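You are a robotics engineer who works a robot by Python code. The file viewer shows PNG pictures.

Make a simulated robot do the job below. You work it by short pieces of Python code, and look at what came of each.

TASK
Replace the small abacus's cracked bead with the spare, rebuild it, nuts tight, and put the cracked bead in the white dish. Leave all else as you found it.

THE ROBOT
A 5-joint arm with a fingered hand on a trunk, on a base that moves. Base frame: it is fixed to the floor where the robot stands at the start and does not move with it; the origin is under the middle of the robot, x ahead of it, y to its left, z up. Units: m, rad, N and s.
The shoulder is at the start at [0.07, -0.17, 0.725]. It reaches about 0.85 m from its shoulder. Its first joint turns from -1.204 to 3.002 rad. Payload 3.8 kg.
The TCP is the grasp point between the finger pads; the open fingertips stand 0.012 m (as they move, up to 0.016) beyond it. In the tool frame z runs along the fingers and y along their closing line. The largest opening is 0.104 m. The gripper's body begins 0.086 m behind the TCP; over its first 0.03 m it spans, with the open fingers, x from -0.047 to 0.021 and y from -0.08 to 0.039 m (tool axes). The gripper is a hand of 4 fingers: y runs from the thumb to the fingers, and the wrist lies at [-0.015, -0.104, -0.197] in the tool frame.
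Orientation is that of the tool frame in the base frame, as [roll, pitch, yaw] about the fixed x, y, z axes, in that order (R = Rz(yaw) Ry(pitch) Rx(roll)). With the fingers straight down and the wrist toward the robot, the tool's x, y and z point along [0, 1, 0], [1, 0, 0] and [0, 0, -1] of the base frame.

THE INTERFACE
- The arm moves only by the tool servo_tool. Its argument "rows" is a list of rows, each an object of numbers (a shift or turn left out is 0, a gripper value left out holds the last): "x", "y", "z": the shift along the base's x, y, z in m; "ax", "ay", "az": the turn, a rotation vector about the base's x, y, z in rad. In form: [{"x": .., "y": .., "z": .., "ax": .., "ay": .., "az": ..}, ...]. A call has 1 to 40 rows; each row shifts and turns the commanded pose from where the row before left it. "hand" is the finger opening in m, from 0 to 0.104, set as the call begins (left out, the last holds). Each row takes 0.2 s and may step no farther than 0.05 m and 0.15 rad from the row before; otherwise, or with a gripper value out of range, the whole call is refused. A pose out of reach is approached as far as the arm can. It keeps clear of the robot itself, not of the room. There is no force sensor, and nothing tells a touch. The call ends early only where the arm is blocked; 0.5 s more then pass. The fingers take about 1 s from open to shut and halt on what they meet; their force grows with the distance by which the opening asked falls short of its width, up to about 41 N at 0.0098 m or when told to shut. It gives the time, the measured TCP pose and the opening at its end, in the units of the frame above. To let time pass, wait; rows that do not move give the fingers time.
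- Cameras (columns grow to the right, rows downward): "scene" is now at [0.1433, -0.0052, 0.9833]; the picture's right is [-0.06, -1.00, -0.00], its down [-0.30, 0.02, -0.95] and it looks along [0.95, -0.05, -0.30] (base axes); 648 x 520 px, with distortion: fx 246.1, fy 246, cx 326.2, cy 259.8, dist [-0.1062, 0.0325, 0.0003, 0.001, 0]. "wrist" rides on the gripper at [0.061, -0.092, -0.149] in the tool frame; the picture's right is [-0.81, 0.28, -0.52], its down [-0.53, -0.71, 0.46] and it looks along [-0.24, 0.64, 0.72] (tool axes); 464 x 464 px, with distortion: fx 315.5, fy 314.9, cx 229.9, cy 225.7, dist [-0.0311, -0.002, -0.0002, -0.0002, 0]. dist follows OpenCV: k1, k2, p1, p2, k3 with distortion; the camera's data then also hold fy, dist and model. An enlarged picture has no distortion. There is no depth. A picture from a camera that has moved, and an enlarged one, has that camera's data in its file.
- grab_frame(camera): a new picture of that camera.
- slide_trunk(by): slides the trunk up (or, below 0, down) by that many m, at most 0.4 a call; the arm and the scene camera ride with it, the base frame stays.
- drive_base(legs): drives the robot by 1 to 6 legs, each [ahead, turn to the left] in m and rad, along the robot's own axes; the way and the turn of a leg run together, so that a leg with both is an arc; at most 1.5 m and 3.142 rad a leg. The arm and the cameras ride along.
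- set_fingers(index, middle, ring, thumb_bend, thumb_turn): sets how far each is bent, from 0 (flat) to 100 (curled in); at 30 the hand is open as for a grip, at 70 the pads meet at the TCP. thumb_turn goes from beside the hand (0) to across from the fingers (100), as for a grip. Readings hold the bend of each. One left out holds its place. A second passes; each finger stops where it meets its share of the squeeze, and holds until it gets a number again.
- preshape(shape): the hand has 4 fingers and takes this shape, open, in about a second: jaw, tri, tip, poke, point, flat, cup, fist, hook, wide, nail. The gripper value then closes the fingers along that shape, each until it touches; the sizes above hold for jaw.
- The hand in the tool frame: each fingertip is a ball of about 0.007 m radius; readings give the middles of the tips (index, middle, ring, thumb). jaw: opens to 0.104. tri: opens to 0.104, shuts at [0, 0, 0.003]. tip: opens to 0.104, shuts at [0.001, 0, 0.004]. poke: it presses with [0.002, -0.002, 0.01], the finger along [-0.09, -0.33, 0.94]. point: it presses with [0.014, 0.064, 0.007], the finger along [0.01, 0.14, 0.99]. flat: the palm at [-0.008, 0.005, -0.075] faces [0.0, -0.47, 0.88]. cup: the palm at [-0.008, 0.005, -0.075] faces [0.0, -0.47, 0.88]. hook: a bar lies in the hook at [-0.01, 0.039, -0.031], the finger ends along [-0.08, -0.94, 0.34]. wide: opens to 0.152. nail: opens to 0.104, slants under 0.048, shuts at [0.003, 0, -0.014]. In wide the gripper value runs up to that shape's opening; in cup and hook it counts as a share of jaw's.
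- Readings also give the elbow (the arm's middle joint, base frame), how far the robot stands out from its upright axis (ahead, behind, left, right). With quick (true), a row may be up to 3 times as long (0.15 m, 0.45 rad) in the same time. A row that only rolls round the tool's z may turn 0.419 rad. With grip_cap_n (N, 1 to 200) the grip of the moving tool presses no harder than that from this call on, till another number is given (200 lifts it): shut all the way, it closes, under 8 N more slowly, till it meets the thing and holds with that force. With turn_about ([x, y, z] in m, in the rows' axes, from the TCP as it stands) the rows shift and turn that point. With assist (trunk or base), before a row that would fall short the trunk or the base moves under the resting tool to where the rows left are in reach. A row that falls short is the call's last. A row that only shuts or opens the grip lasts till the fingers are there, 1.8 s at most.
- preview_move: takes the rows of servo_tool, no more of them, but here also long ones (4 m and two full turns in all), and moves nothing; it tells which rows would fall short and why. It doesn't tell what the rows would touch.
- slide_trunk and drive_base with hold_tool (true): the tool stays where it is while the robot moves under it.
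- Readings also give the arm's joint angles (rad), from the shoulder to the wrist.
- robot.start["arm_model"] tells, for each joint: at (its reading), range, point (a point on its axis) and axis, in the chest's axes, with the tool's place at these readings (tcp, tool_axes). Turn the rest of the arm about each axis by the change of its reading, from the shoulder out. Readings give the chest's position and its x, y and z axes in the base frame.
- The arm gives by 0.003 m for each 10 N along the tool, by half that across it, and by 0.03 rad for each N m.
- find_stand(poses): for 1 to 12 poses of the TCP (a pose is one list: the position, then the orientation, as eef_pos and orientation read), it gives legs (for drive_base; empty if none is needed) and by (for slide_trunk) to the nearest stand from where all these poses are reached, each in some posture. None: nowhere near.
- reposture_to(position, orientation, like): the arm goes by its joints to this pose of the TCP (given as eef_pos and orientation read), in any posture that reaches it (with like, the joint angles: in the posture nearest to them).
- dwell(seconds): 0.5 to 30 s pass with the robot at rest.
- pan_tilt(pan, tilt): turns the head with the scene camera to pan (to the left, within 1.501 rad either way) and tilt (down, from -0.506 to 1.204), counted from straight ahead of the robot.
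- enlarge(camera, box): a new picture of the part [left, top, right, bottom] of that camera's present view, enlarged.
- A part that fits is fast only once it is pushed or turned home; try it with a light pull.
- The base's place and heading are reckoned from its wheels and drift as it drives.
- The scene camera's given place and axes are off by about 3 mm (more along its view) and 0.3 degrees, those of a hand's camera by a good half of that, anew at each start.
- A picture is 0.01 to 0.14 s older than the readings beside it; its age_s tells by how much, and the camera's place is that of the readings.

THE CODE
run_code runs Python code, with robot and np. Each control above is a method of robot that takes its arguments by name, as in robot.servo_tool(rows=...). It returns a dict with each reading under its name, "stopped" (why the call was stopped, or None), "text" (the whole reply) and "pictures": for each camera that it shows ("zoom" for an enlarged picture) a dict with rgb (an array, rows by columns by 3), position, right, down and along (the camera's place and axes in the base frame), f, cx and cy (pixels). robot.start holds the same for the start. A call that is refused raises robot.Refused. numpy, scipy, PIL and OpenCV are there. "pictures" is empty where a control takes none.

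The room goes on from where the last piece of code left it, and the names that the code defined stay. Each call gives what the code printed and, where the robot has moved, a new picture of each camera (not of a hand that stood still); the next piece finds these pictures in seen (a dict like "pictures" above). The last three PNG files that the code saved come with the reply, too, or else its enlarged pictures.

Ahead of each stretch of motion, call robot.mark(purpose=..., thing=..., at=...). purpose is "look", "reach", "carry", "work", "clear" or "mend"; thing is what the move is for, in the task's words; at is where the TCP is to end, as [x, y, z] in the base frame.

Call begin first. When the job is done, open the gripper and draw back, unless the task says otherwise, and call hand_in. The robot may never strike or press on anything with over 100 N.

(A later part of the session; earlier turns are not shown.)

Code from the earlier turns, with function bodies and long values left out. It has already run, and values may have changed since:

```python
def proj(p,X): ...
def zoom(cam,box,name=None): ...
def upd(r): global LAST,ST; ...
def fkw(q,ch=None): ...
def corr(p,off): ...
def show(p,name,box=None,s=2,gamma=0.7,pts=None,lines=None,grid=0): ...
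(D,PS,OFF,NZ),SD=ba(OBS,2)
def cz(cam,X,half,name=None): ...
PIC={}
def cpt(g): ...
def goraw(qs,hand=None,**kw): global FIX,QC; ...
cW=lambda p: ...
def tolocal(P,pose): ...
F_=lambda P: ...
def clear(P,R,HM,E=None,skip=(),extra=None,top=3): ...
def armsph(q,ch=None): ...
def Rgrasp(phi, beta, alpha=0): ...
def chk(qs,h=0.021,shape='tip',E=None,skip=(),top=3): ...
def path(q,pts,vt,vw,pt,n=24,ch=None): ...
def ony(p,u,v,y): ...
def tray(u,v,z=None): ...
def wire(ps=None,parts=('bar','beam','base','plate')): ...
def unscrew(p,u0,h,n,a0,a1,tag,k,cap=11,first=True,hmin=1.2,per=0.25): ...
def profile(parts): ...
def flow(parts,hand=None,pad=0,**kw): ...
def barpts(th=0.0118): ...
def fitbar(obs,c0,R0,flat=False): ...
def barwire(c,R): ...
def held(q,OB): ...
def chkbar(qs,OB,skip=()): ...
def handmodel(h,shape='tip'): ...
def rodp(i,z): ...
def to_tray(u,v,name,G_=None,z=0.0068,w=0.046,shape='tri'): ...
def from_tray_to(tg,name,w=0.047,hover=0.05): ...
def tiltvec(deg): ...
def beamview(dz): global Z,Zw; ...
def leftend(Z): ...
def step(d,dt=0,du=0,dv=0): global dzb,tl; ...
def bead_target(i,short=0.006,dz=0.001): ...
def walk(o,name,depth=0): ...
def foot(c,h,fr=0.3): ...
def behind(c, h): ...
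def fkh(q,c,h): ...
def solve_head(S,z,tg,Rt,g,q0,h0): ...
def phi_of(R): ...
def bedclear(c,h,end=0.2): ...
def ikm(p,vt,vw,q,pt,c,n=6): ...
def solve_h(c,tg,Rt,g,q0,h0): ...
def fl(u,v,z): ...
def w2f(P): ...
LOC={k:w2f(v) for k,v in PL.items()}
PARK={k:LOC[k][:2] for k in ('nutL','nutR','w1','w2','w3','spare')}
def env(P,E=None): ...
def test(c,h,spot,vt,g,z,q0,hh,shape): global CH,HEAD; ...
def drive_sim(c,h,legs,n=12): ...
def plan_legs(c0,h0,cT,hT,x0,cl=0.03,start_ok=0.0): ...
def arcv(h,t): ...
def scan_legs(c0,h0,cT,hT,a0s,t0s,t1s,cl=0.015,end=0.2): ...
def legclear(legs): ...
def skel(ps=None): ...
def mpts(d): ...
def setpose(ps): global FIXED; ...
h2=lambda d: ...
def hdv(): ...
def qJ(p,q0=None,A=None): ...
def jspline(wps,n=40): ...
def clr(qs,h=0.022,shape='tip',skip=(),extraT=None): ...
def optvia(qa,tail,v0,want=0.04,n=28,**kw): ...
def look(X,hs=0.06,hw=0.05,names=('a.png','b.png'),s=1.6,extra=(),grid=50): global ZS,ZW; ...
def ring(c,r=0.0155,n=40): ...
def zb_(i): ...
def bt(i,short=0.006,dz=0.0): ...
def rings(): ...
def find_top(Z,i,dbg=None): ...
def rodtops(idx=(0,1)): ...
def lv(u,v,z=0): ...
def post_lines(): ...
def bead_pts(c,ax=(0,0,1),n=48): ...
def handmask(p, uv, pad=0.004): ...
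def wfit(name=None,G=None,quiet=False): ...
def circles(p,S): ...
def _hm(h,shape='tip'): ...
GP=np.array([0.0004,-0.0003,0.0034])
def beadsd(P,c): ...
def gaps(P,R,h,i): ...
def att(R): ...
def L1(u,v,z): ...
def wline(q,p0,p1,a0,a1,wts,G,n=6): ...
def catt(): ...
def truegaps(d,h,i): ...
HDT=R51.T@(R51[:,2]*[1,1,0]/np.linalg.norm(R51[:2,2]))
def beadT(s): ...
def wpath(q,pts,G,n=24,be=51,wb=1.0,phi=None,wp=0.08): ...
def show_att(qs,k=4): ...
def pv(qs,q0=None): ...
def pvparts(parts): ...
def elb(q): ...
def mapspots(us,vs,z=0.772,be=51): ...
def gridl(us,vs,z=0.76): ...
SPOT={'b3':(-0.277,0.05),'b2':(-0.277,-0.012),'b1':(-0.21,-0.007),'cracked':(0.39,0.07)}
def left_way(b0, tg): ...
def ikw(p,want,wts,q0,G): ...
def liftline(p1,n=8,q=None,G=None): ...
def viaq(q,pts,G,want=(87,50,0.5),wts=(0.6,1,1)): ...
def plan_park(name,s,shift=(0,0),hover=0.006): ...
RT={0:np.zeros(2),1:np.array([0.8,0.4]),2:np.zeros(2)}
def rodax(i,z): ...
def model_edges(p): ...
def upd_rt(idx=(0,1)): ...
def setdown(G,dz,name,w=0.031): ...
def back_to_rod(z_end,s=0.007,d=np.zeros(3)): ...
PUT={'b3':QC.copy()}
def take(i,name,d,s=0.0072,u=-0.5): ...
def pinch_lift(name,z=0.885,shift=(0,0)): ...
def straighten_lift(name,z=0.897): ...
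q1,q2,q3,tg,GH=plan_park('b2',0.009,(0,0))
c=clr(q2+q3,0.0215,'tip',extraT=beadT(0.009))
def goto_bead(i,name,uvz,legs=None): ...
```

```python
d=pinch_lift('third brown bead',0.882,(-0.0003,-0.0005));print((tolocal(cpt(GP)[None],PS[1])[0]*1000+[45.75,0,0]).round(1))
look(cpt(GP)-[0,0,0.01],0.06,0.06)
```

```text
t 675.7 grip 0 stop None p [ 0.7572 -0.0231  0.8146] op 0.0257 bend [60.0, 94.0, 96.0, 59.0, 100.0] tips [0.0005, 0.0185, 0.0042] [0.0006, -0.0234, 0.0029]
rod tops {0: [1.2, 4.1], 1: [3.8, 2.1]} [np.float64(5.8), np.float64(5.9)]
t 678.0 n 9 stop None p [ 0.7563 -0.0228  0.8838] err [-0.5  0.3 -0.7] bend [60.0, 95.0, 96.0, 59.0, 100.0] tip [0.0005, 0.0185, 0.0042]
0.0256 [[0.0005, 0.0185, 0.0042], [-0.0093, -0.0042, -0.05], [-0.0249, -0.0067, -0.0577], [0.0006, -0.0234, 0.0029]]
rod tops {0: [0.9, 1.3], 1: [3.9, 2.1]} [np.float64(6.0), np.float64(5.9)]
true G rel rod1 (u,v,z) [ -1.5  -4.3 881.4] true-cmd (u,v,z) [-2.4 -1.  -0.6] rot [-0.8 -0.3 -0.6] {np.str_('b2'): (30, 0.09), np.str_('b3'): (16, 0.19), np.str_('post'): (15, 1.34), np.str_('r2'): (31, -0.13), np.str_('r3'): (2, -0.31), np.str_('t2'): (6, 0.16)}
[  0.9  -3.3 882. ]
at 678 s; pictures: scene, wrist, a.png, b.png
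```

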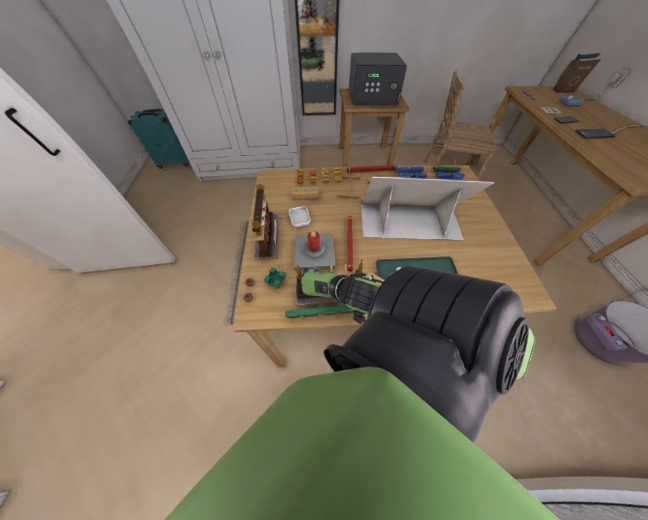

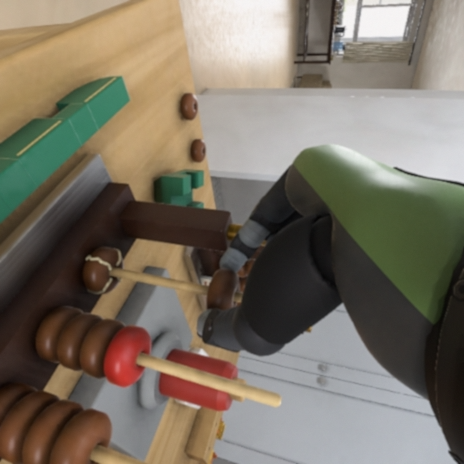

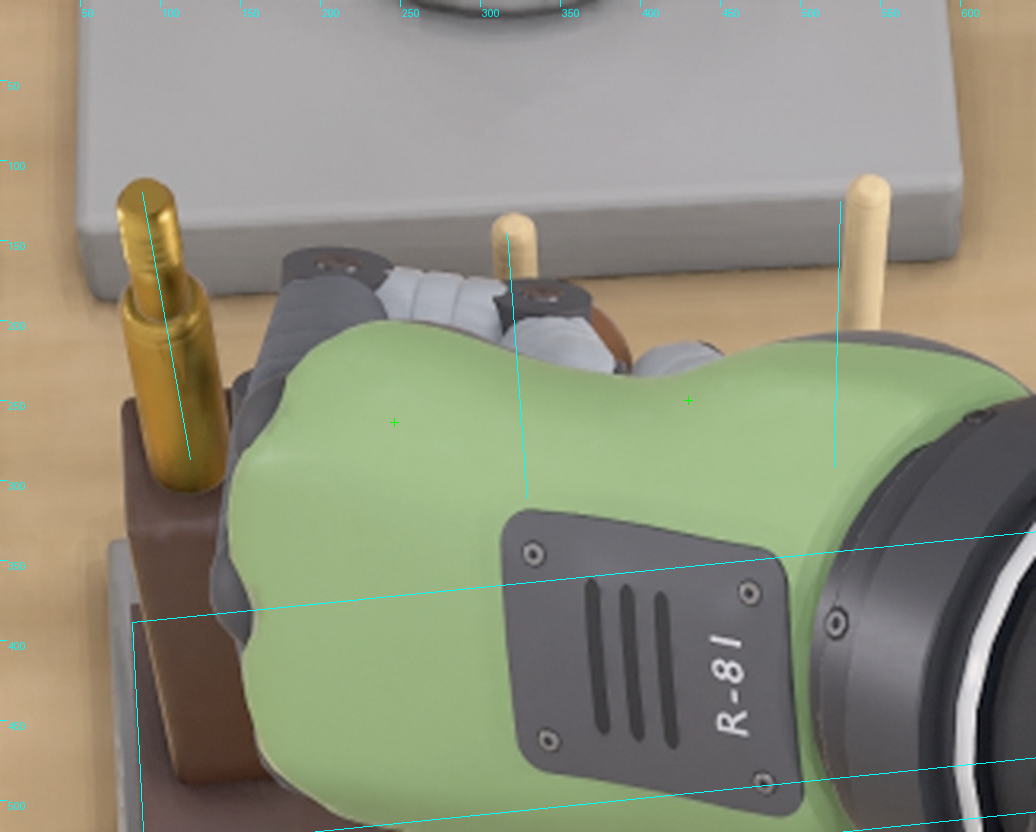

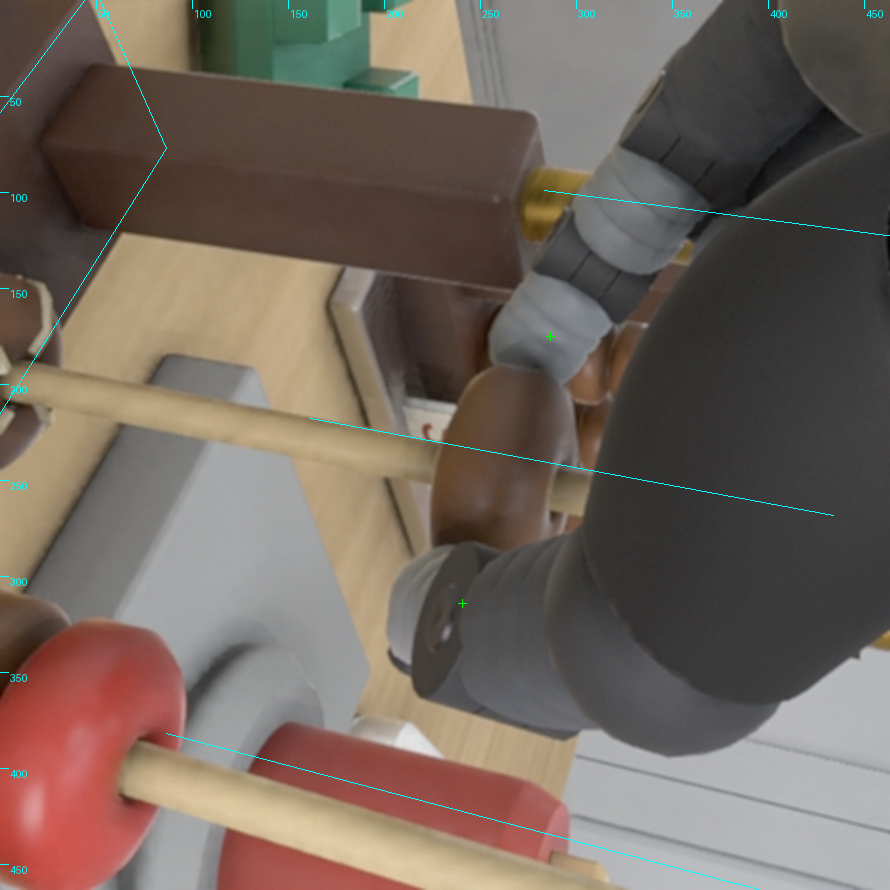

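```python
q1,q2,q3,tg,GH=plan_park('b1',0.008,(-0.0005,-0.0008))
c=clr(q2+q3,0.0215,'tip',extraT=beadT(0.008));print((c*1000).round(0));assert c.min()>0.003
robot.mark(purpose='carry',thing='third brown bead',at=[float(v) for v in fkw(q3[-1])[0]])
flow([(q1,0.01),(q2,0.025),(q3,0.01)]);print(LAST['opening'],LAST['fingertips'])
upd_rt((0,1,2))
look(tg,0.06,0.04,extra=[ring(np.r_[cpt(GH)[:2],0.76],0.0085),ring(cpt(GH))])
Zc=cz('scene',rodp(0,0.81),0.04);show(Zc,'c.png',None,1.4,lines=[proj(Zc,ring(rodp(0,zb_(0))))])
```

```text
[11. 10. 10. 11. 11. 12. 13. 14. 16. 16. 17. 19. 18. 18. 17. 16. 15. 18. 25. 35. 43. 52. 59. 61. 55. 45. 34. 25. 17. 12. 10. 10. 10. 10.  7.]
t 682.9 n 22 stop None p [0.7816 0.142  0.7776] err [-1.  -0.6  0.6] bend [60.0, 95.0, 96.0, 59.0, 100.0] tip [0.0005, 0.0185, 0.0042]
0.0257 [[0.0005, 0.0185, 0.0042], [-0.0093, -0.0042, -0.05], [-0.0249, -0.0067, -0.0577], [0.0006, -0.0234, 0.0029]]
rod tops {0: [-0.1, 0.0], 1: [3.9, 2.1], 2: [0.0, 0.0]} [np.float64(5.9), np.float64(5.8), np.float64(5.4)]
at 683 s; pictures: scene, wrist, a.png, b.png, c.png
```

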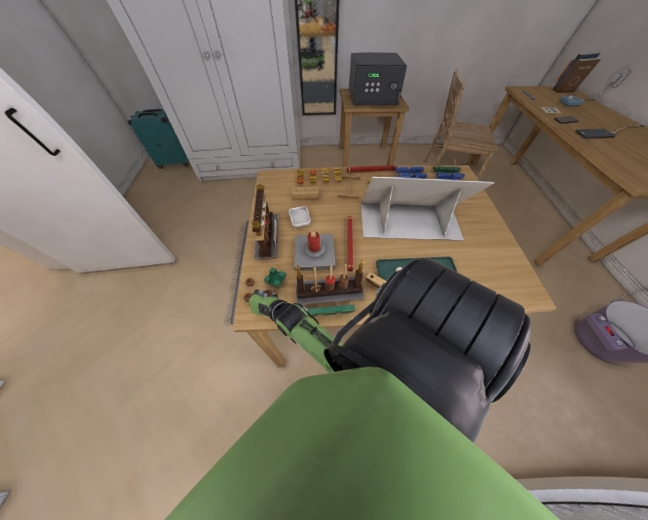

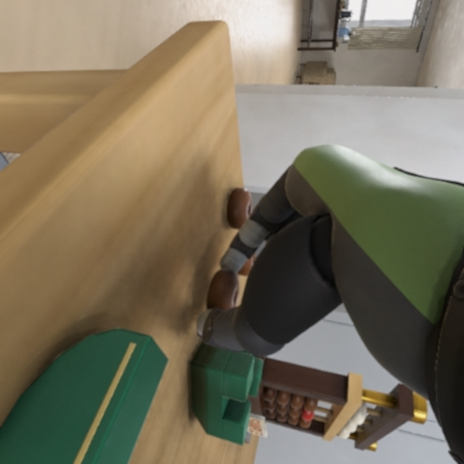

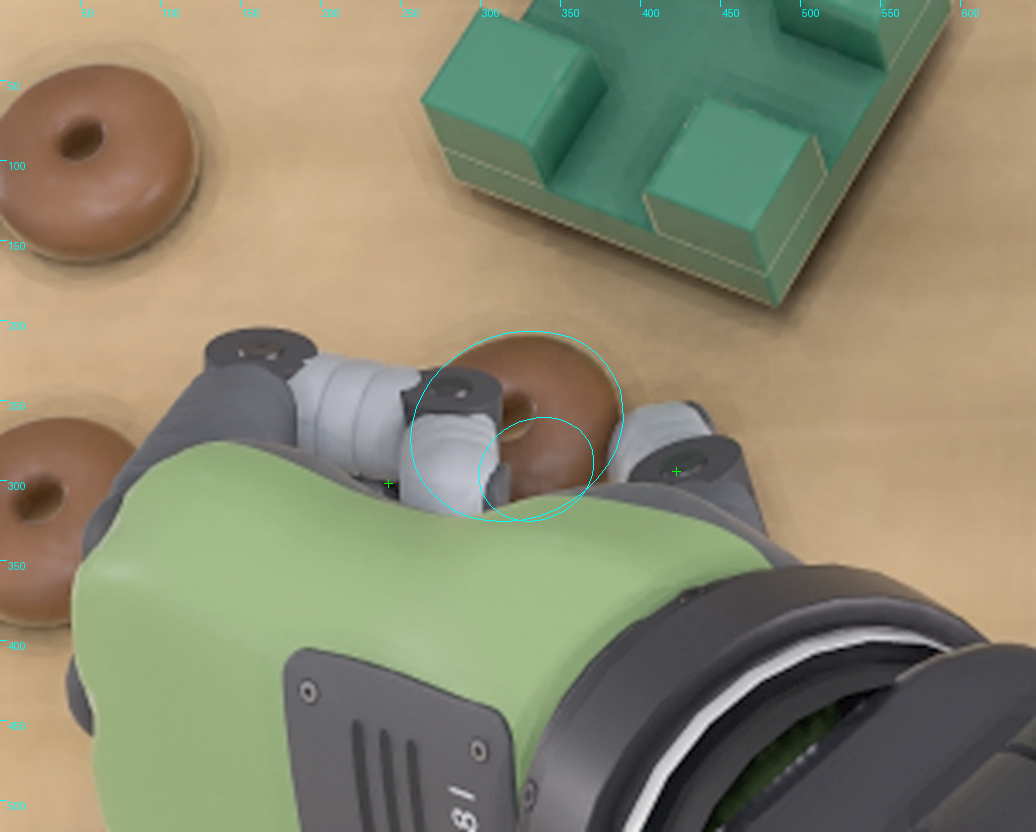

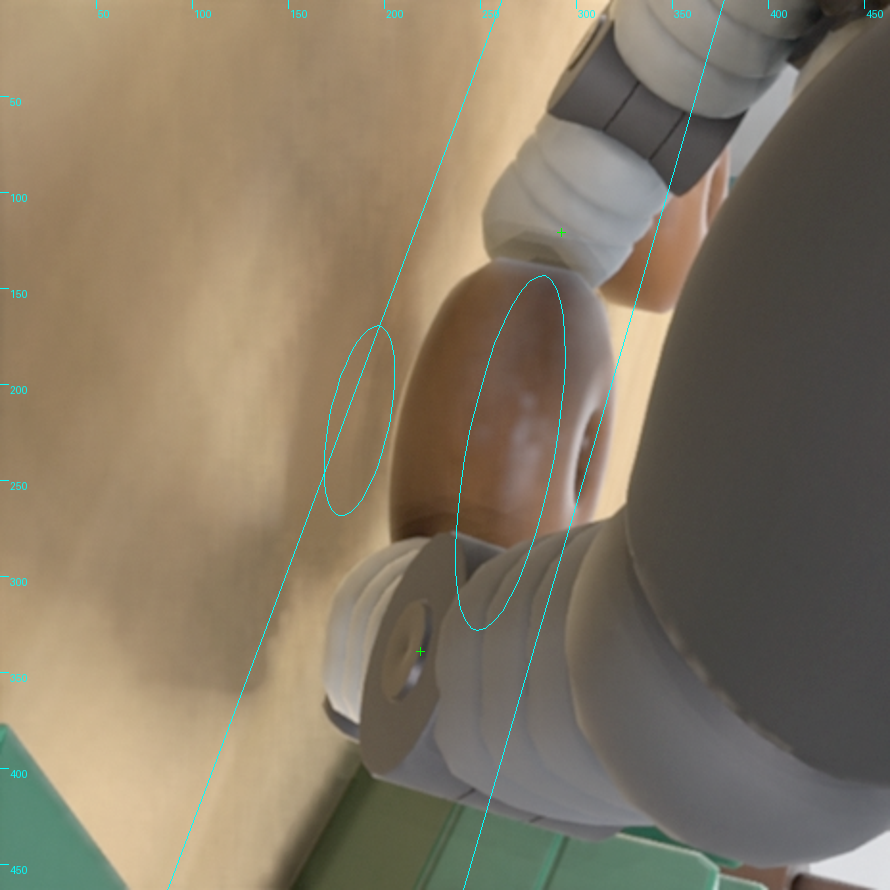

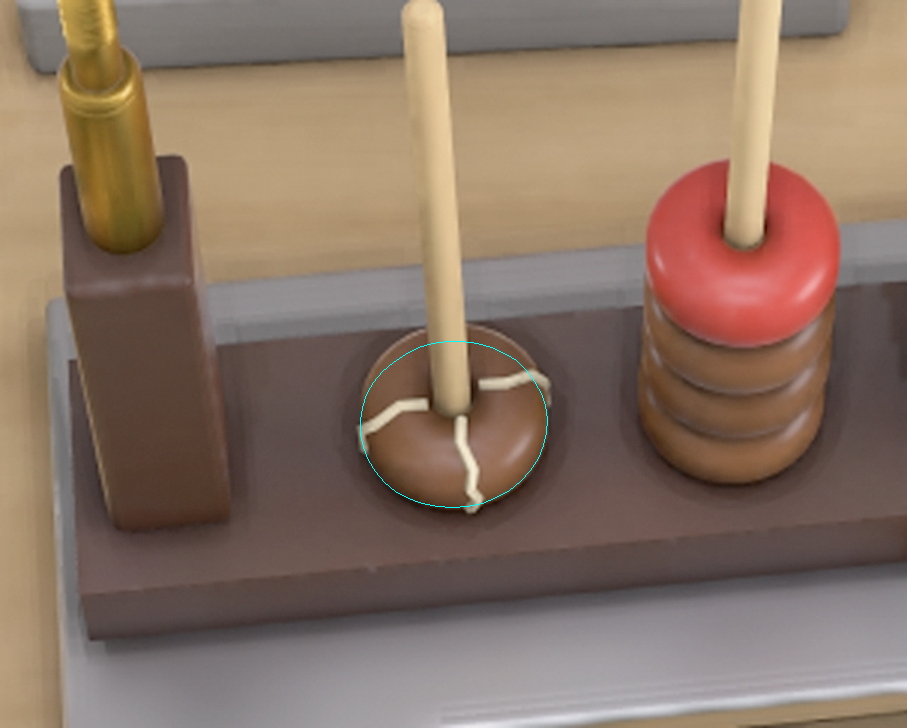

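```python
setdown(GH,0.0055,'third brown bead',0.0318);PUT['b1']=QC.copy();PARK['b1']=np.array(SPOT['b1'])
goto_bead(0,'cracked bead',(0.5,-2.8,1.0),back_to_rod)
```

```text
t 683.8 n 2 stop None p [0.7822 0.141  0.7725] err [-0.4 -1.6  1. ] bend [60.0, 95.0, 96.0, 59.0, 100.0] tip [0.0005, 0.0185, 0.0042]
t 685.0 grip 0.0318 stop None p [0.7822 0.1409 0.7723] op 0.0311 bend [56.0, 93.0, 95.0, 58.0, 100.0] tips [-0.0001, 0.0235, 0.0047] [0.0004, -0.0244, 0.0031]
[25. 35. 41. 48. 57. 58. 56. 49. 41. 33. 24. 17. 15. 16. 19. 21. 22. 24. 25. 28. 25. 22. 20. 19. 18. 15. 11.  8.  8. 11. 11. 11. 10. 10. 10.  6.  5.
  2.] 0.006201731424203938
t 691.2 n 28 stop None p [ 0.7547 -0.0236  0.7996] err [-2.7 -1.   1.2] bend [58.0, 93.0, 95.0, 58.0, 100.0] tip [0.0004, 0.0212, 0.0036]
0.031 [[0.0004, 0.0212, 0.0036], [-0.0094, -0.004, -0.0473], [-0.0245, -0.0072, -0.0552], [-0.0016, -0.0236, 0.0031]] [86.0115 51.0561  0.0012]
rod tops {0: [0.1, 0.1], 1: [3.8, 2.9]} [np.float64(5.9), np.float64(5.8)]
true G rel rod1 (u,v,z) [  2.9 -11.8 797.2] true-cmd (u,v,z) [ 2.4 -9.   1.2] rot [35.3  0.1  0. ] {np.str_('b2'): (16, -0.2), np.str_('b3'): (3, -0.24), np.str_('r2'): (10, -0.14)}
at 691 s; pictures: scene, wrist, a.png, b.png
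```

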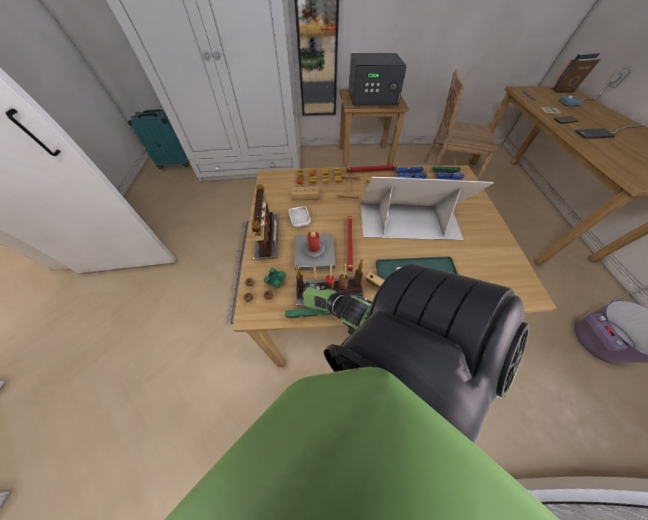

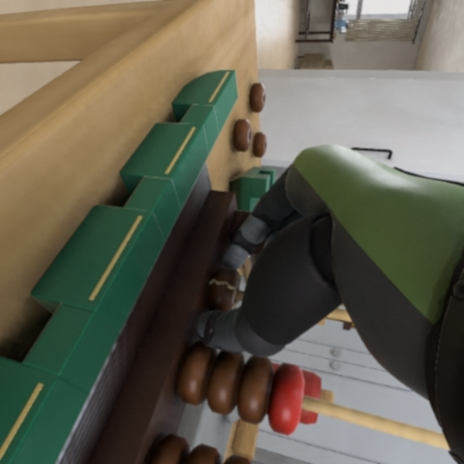

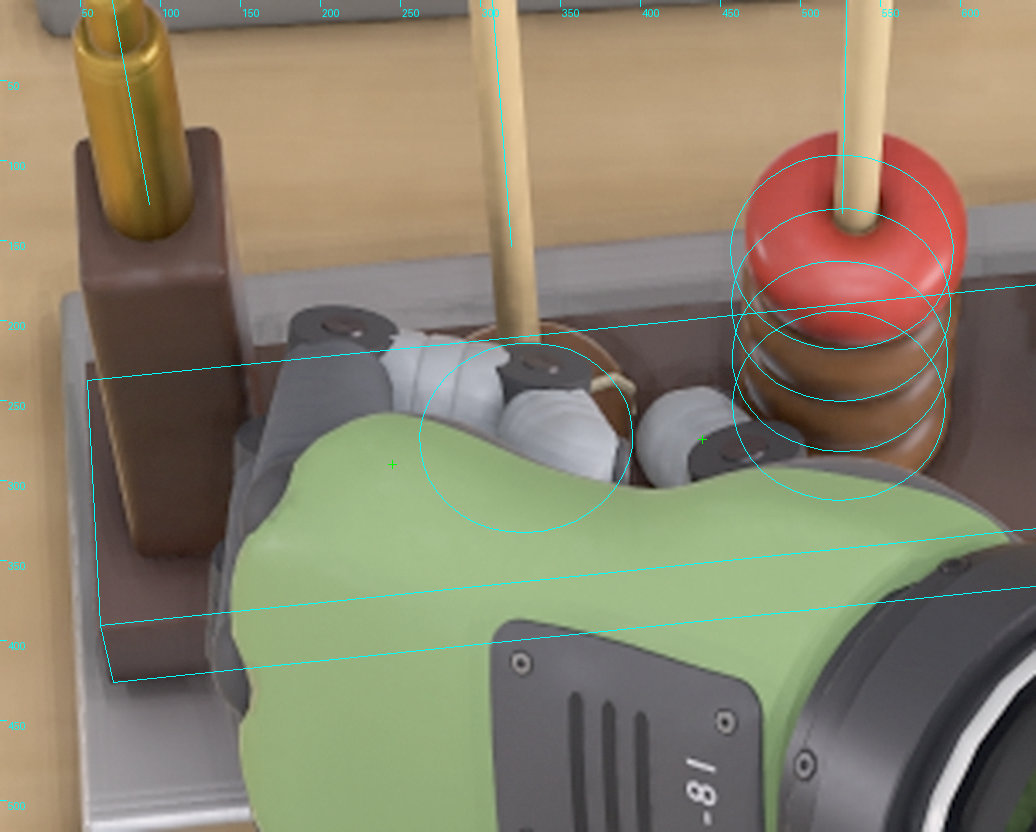

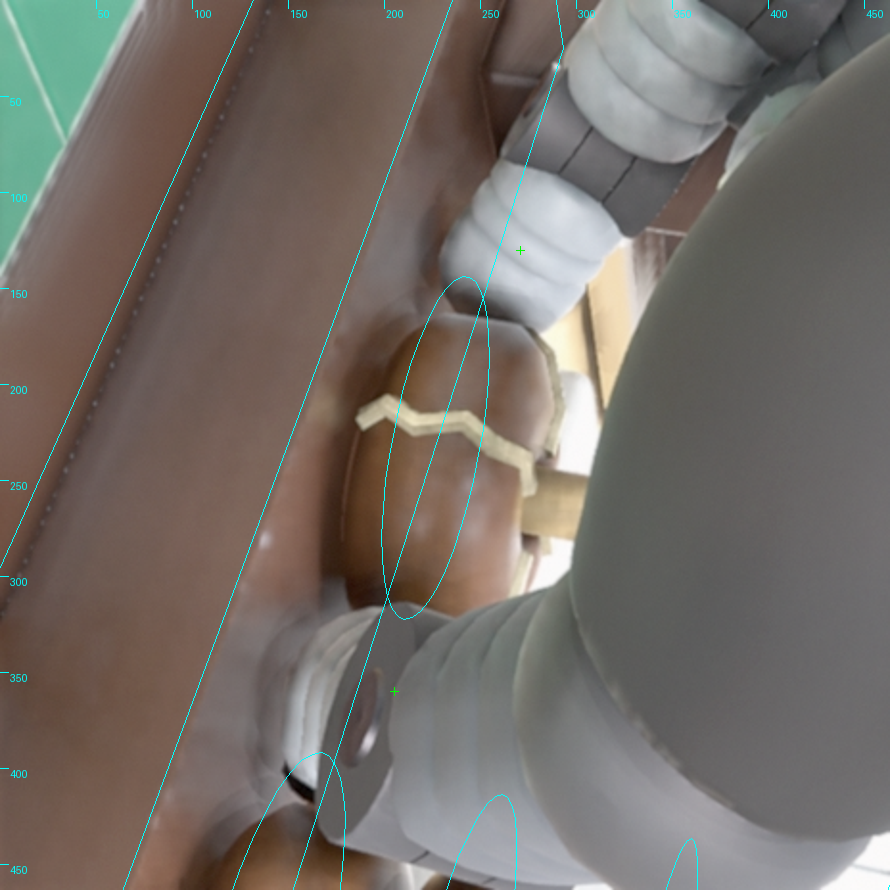

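```python
qs=liftline(cpt(GP)+lv(-0.0002,0.0012,-0.0003),1);goraw(qs)
d=pinch_lift('cracked bead',0.882,(0.0,-0.0012));print((tolocal(cpt(GP)[None],PS[1])[0]*1000+[45.75,0,0]).round(1))
look(cpt(GP)-[0,0,0.01],0.06,0.06)
```

```text
t 691.9 n 1 stop None p [ 0.7545 -0.0244  0.7998] err [-4.1 -1.8  1.7] bend [58.0, 93.0, 95.0, 58.0, 100.0] tip [0.0, 0.0226, 0.0036]
t 692.6 grip 0 stop None p [ 0.7567 -0.0222  0.7993] op 0.0264 bend [61.0, 93.0, 95.0, 59.0, 100.0] tips [-0.0003, 0.0186, 0.0043] [-0.0008, -0.0227, 0.0033]
rod tops {0: [0.6, 4.1], 1: [4.0, 3.5]} [np.float64(5.8), np.float64(5.9)]
t 695.1 n 10 stop None p [ 0.7568 -0.0236  0.8855] err [-0.6 -1.1  1. ] bend [60.0, 95.0, 97.0, 60.0, 100.0] tip [0.0004, 0.0198, 0.0048]
0.0268 [[0.0004, 0.0198, 0.0048], [-0.0079, -0.0045, -0.0499], [-0.0251, -0.0071, -0.0586], [-0.0011, -0.0214, 0.0031]]
rod tops {0: [-1.3, 3.7], 1: [3.9, 3.5]} [np.float64(5.9), np.float64(5.8)]
true G rel rod1 (u,v,z) [ -0.3  -2.1 881.1] true-cmd (u,v,z) [-0.6  0.7 -0.9] rot [ -6.7   0.1 -21.3] {np.str_('b2'): (32, -0.06), np.str_('b3'): (16, 0.15), np.str_('post'): (10, 0.0), np.str_('r2'): (32, -0.1), np.str_('r3'): (2, 0.56), np.str_('t2'): (6, 0.16)}
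[  0.3  -2.8 882. ]
at 695 s; pictures: scene, wrist, a.png, b.png
```

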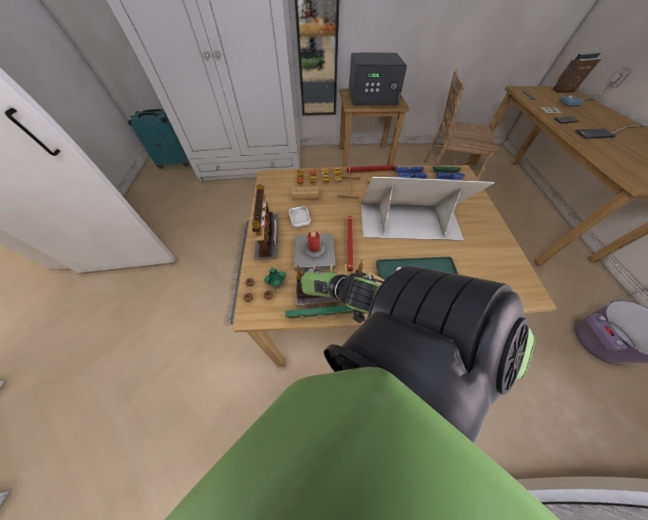

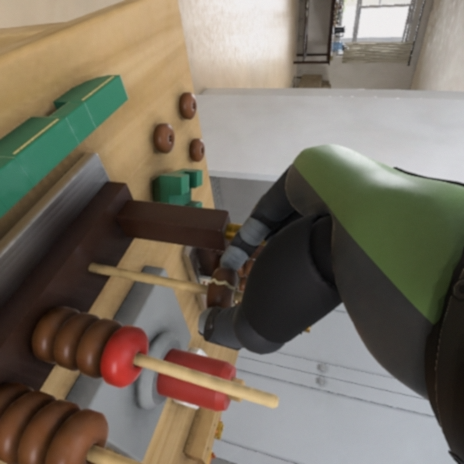

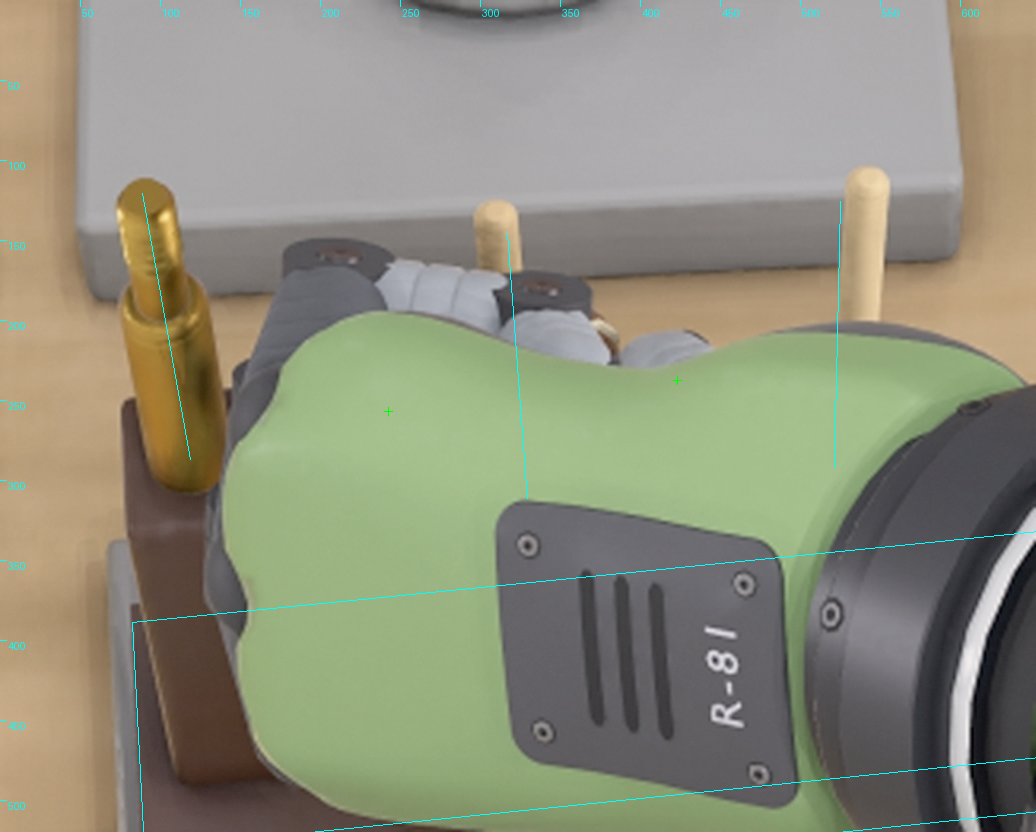

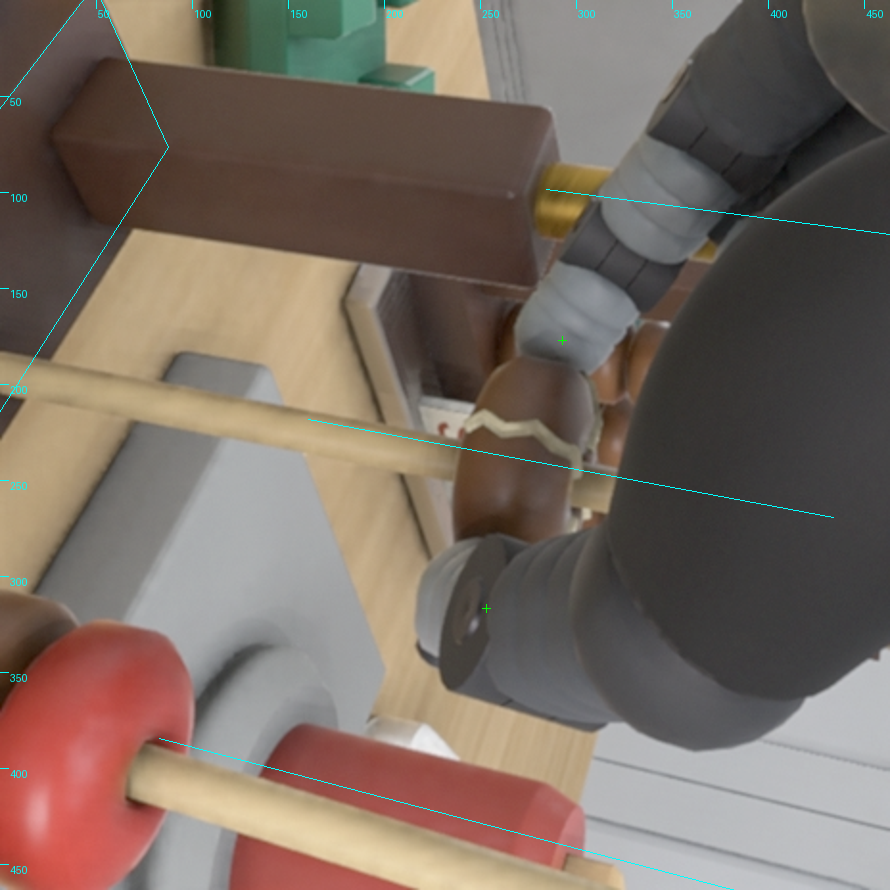

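```python
o=straighten_lift('cracked bead',0.893)
SPOT['cracked']=(0.127,-0.10);s=0.0075;GH=GP+HDT*s;tg=fl(*SPOT['cracked'],0.7685)
q1=liftline(np.r_[cpt(GP)[:2],0.939],8);r1=rodp(0,0)
V=viaq(q1[-1],[r1+lv(0.004,-0.022,0.94),r1+lv(0.025,-0.05,0.905),r1+lv(0.085,-0.075,0.845)],GH,(95,51,0),(0.35,1,1));V.append(ikw(tg+[0,0,0.028],(100,51,0),(0.001,1,1),V[-1],GH))
q2=jspline([q1[-1]]+V,30);q3=wpath(q2[-1],[tg+[0,0,0.028],tg+[0,0,0.006]],GH,5,wp=0.001);show_att(q1+q2+q3)
c=clr(q2+q3,0.0215,'tip',extraT=beadT(s));print((c*1000).round(0),pvparts([(q1,0.01),(q2,0.025),(q3,0.01)])[0])
```

```text
t 696.0 n 3 stop None p [ 0.7538 -0.0243  0.8964] err [-0.2 -1.1  0.9] bend [60.0, 95.0, 97.0, 60.0, 100.0] tip [0.0004, 0.0198, 0.0048]
rod tops {0: [-1.3, 3.7], 1: [3.9, 3.4]} [np.float64(8.5), np.float64(5.7)]
0.0268 0.0268 [[0.0004, 0.0198, 0.0048], [-0.0079, -0.0045, -0.0499], [-0.0251, -0.0071, -0.0586], [-0.0011, -0.0214, 0.0031]]
[[90.0, 50.0, 0.0], [90.0, 49.0, 1.0], [91.0, 48.0, 2.0], [95.0, 47.0, 4.0], [98.0, 45.0, 6.0], [104.0, 46.0, 5.0], [112.0, 48.0, 1.0], [118.0, 50.0, -1.0], [119.0, 51.0, -1.0], [116.0, 51.0, -0.0], [110.0, 51.0, 0.0], [108.0, 51.0, 0.0]] margin 0.13
[11. 13. 13. 13. 13. 16. 22. 29. 34. 37. 39. 41. 43. 45. 43. 42. 42. 43. 45. 47. 46. 44. 45. 44. 39. 33. 27. 23. 24. 29. 25. 20. 16. 11.  7.] every row is in reach
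at 696 s; pictures: scene, wrist, 1422_zoom.png
```

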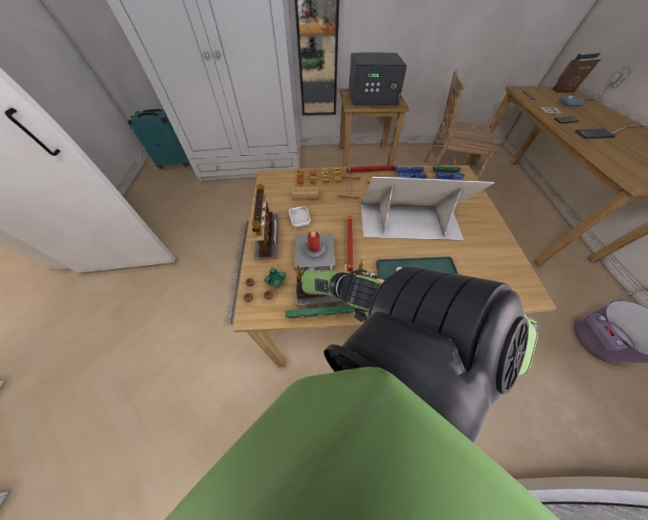

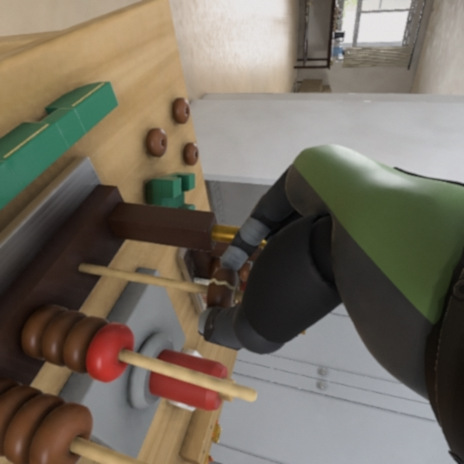

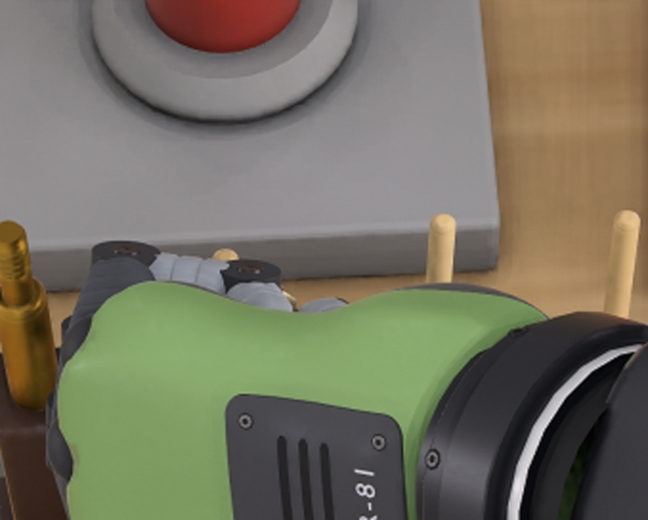

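```python
robot.mark(purpose='carry',thing='cracked bead',at=[float(v) for v in fkw(q3[-1])[0]])
flow([(q1,0.01),(q2,0.022),(q3,0.01)]);print(LAST['opening'],LAST['fingertips'])
upd_rt((0,1,2))
look(tg,0.08,0.04,extra=[ring(np.r_[cpt(GH)[:2],0.76],0.0085),ring(cpt(GH))])
```

```text
t 701.2 n 24 stop None p [ 0.6313 -0.1772  0.7766] err [ 1.  -1.7 -0.4] bend [60.0, 95.0, 97.0, 60.0, 100.0] tip [0.0004, 0.0198, 0.0048]
0.0271 [[0.0004, 0.0198, 0.0048], [-0.0079, -0.0045, -0.0499], [-0.0251, -0.0071, -0.0586], [-0.0011, -0.0214, 0.0031]]
rod tops {0: [0.1, -0.2], 1: [3.8, 3.4], 2: [-0.1, 0.1]} [np.float64(6.0), np.float64(5.8), np.float64(5.6)]
at 701 s; pictures: scene, wrist, a.png, b.png
```

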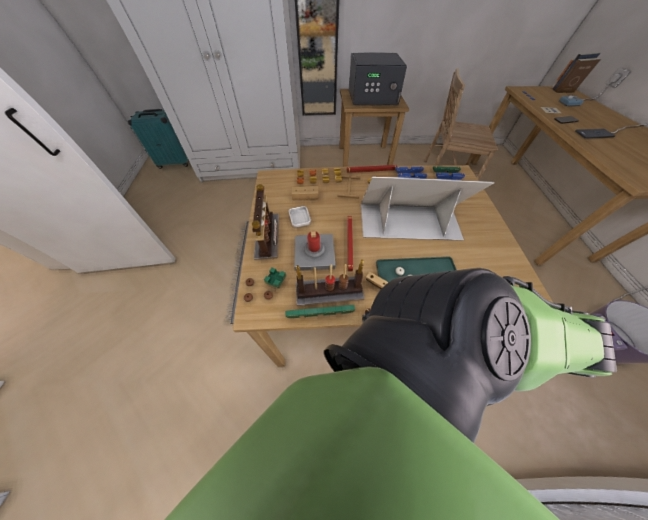

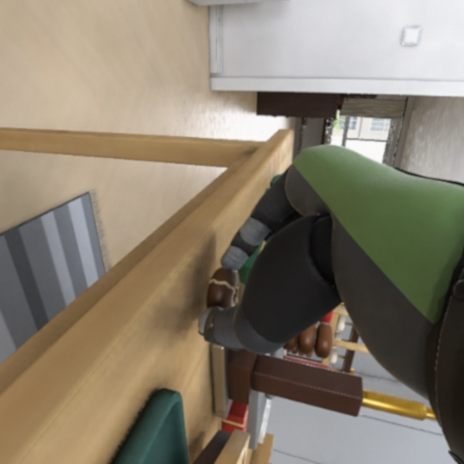

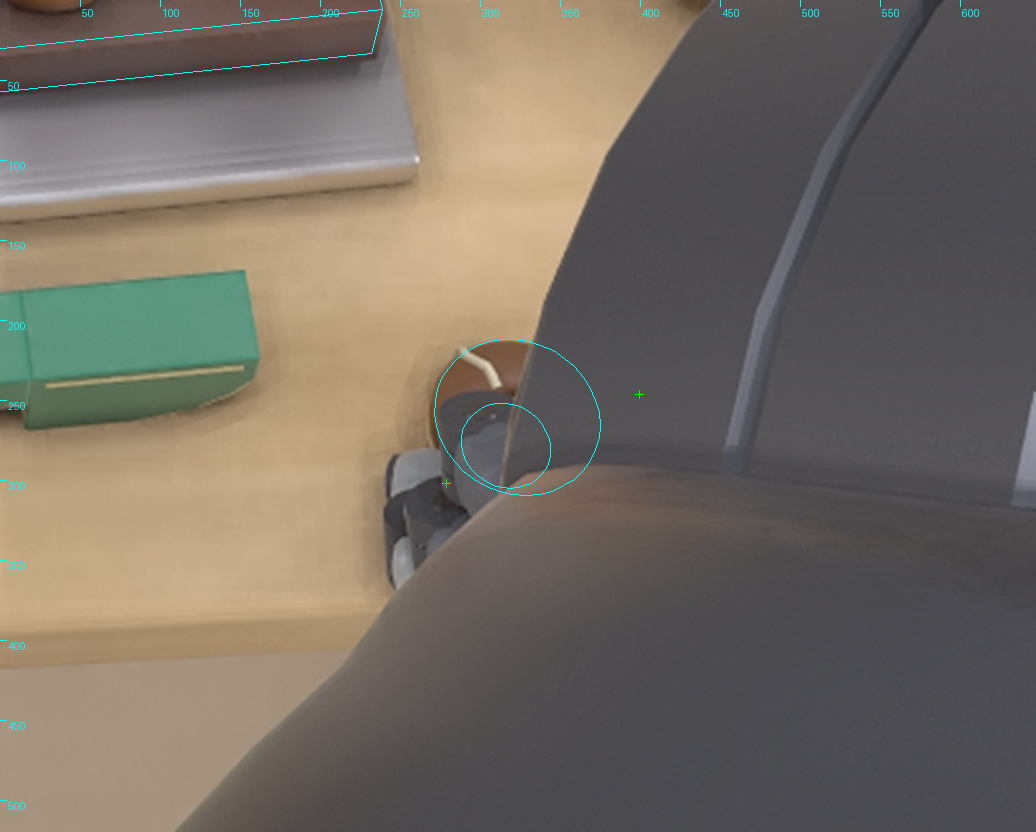

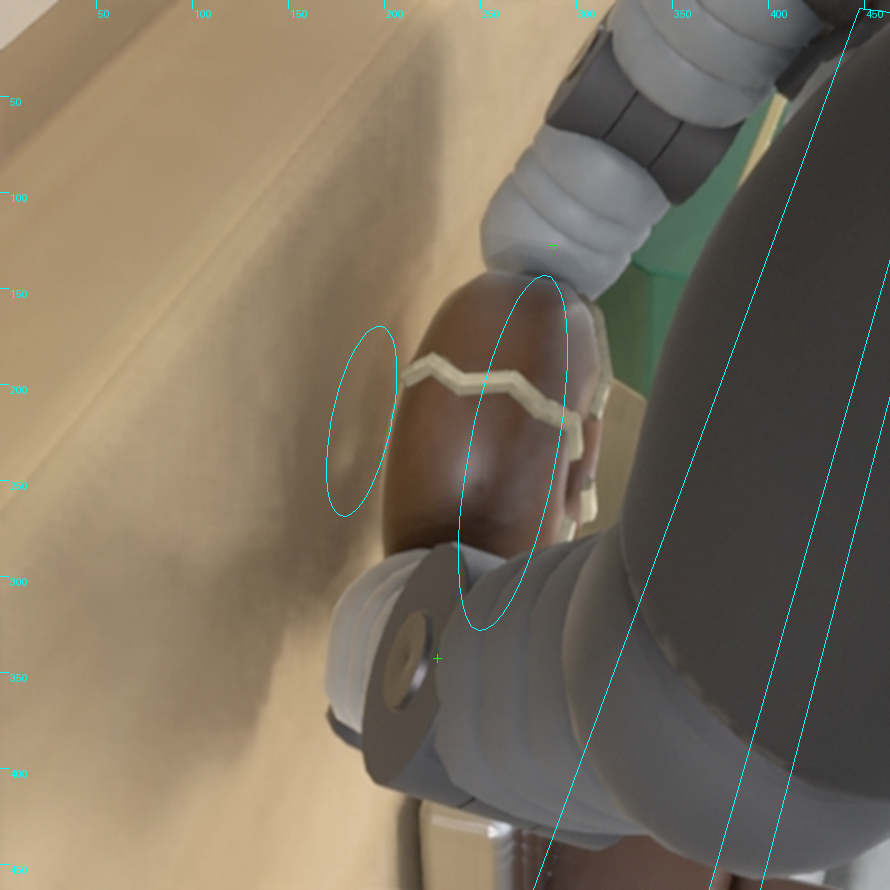

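```python
def axT(be,al=0):
    # up direction and 'ahead' direction in the tool frame for a bead that is level at lean be
    R=Rgrasp(90,be);h=R[:,2]*[1,1,0];return R.T@np.array([0,0,1.]),R.T@(h/np.linalg.norm(h))
spc=fl(*LOC['spare'][:2],0.7715);PARK.pop('spare',None)
qs0=np.array([-0.65,0.75,0.45,1.3,-0.46])
for be in (48,51,54,57):
    try:
        G=GP+axT(be)[1]*0.006;q=ikw(spc,(95,be,0),(0.001,1,1),qs0,G);print(be,q.round(2),att(fkw(q)[1]).round(1),chk([q],0.0255,skip=('table',),top=3))
    except AssertionError as e: print(be,e)
print(ST['c'],LAST['trunk travel left (down, up)'])
```

```text
48 [-0.7   0.77  0.45  1.31 -0.39] [93.8 48.   0. ] [(3.1, 'thumb', 'p_nutL', 0), (9.4, 'index', 'rim', 0), (22.8, 'index', 'bars', 0)]
51 [-0.64  0.75  0.36  1.37 -0.44] [93.4 51.   0. ] [(3.3, 'thumb', 'p_nutL', 0), (8.3, 'index', 'rim', 0), (22.5, 'index', 'bars', 0)]
54 [-0.57  0.72  0.24  1.44 -0.48] [92.4 54.   0. ] [(3.7, 'thumb', 'p_nutL', 0), (7.1, 'index', 'rim', 0), (21.8, 'index', 'bars', 0)]
57 [-0.48  0.69  0.08  1.52 -0.52] [90. 57.  0.] [(4.9, 'thumb', 'p_nutL', 0), (6.2, 'index', 'rim', 0), (20.7, 'index', 'bars', 0)]
[0.2693 0.0277 1.3297] [-0.782, 0.158]
at 701 s; pictures: none, as the robot has not moved
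```

```python
setdown(GH,0.0052,'cracked bead',0.037);PUT['cracked']=QC.copy();PIC['cr_down']=corr(zoom('wrist',(170,220,290,340)),OFF['w'])
BE=52;G=GP+axT(BE)[1]*0.006
p0=cpt(GP);q1=wpath(QC,[p0,p0+lv(0,-0.002,0.012),p0+lv(0,-0.002,0.028)],GP,4,wp=0.001);PARK['cracked']=np.array(SPOT['cracked'])
V=viaq(q1[-1],[fl(0.19,-0.095,0.828),fl(0.30,-0.075,0.832)],G,(105,BE,0),(0.02,1,1));V.append(ikw(spc+lv(0,-0.008,0.03),(95,BE,0),(0.001,1,1),V[-1],G))
q2=jspline([q1[-1]]+V,24);show_att(q2);c=clr(q2,0.026);print((c*1000).round(0),pvparts([(q1,0.012),(q2,0.03)])[0]);assert c.min()>0.008
robot.mark(purpose='reach',thing='spare bead',at=[float(v) for v in fkw(q2[-1])[0]])
flow([(q1,0.012),(q2,0.03)]);print(LAST['opening'],LAST['fingertips'],ST['c'],ST['q']-QC)
Zw=cz('wrist',spc+[0,0,0.012],0.045);PIC['sp1']=(Zw,dict(ST),cpt(GP));show(Zw,'a.png',None,2.2,lines=[proj(Zw,ring(spc))],grid=50)
```

```text
t 702.1 n 3 stop None p [ 0.6298 -0.1759  0.7704] err [-0.4 -0.6 -1.4] bend [60.0, 95.0, 97.0, 60.0, 100.0] tip [0.0004, 0.0198, 0.0048]
t 703.2 grip 0.037 stop None p [ 0.6295 -0.1758  0.7706] op 0.0366 bend [55.0, 94.0, 96.0, 56.0, 100.0] tips [0.0001, 0.0244, 0.004] [0.0, -0.0269, 0.0028]
[[118.0, 51.0, 0.0], [128.0, 52.0, 1.0], [130.0, 52.0, -1.0], [127.0, 53.0, -1.0], [120.0, 52.0, 1.0], [111.0, 52.0, 1.0], [101.0, 52.0, -0.0]] margin 0.03
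[20. 24. 28. 33. 39. 45. 42. 38. 34. 31. 30. 30. 31. 31. 30. 29. 27. 26. 26. 28. 30. 32. 31. 21.] every row is in reach
t 706.9 n 16 stop None p [ 0.6304 -0.4393  0.8023] err [ 1.2 -2.3 -1.6] bend [55.0, 93.0, 95.0, 56.0, 100.0] tip [0.0001, 0.0244, 0.004]
0.0366 [[0.0001, 0.0244, 0.004], [-0.0077, -0.0042, -0.0477], [-0.0247, -0.0076, -0.0563], [0.0, -0.0269, 0.0028]] [0.2694 0.0276 1.3297] [ 0.0004 -0.0003 -0.0021  0.0068 -0.0031]
at 707 s; pictures: scene, wrist, a.png
```

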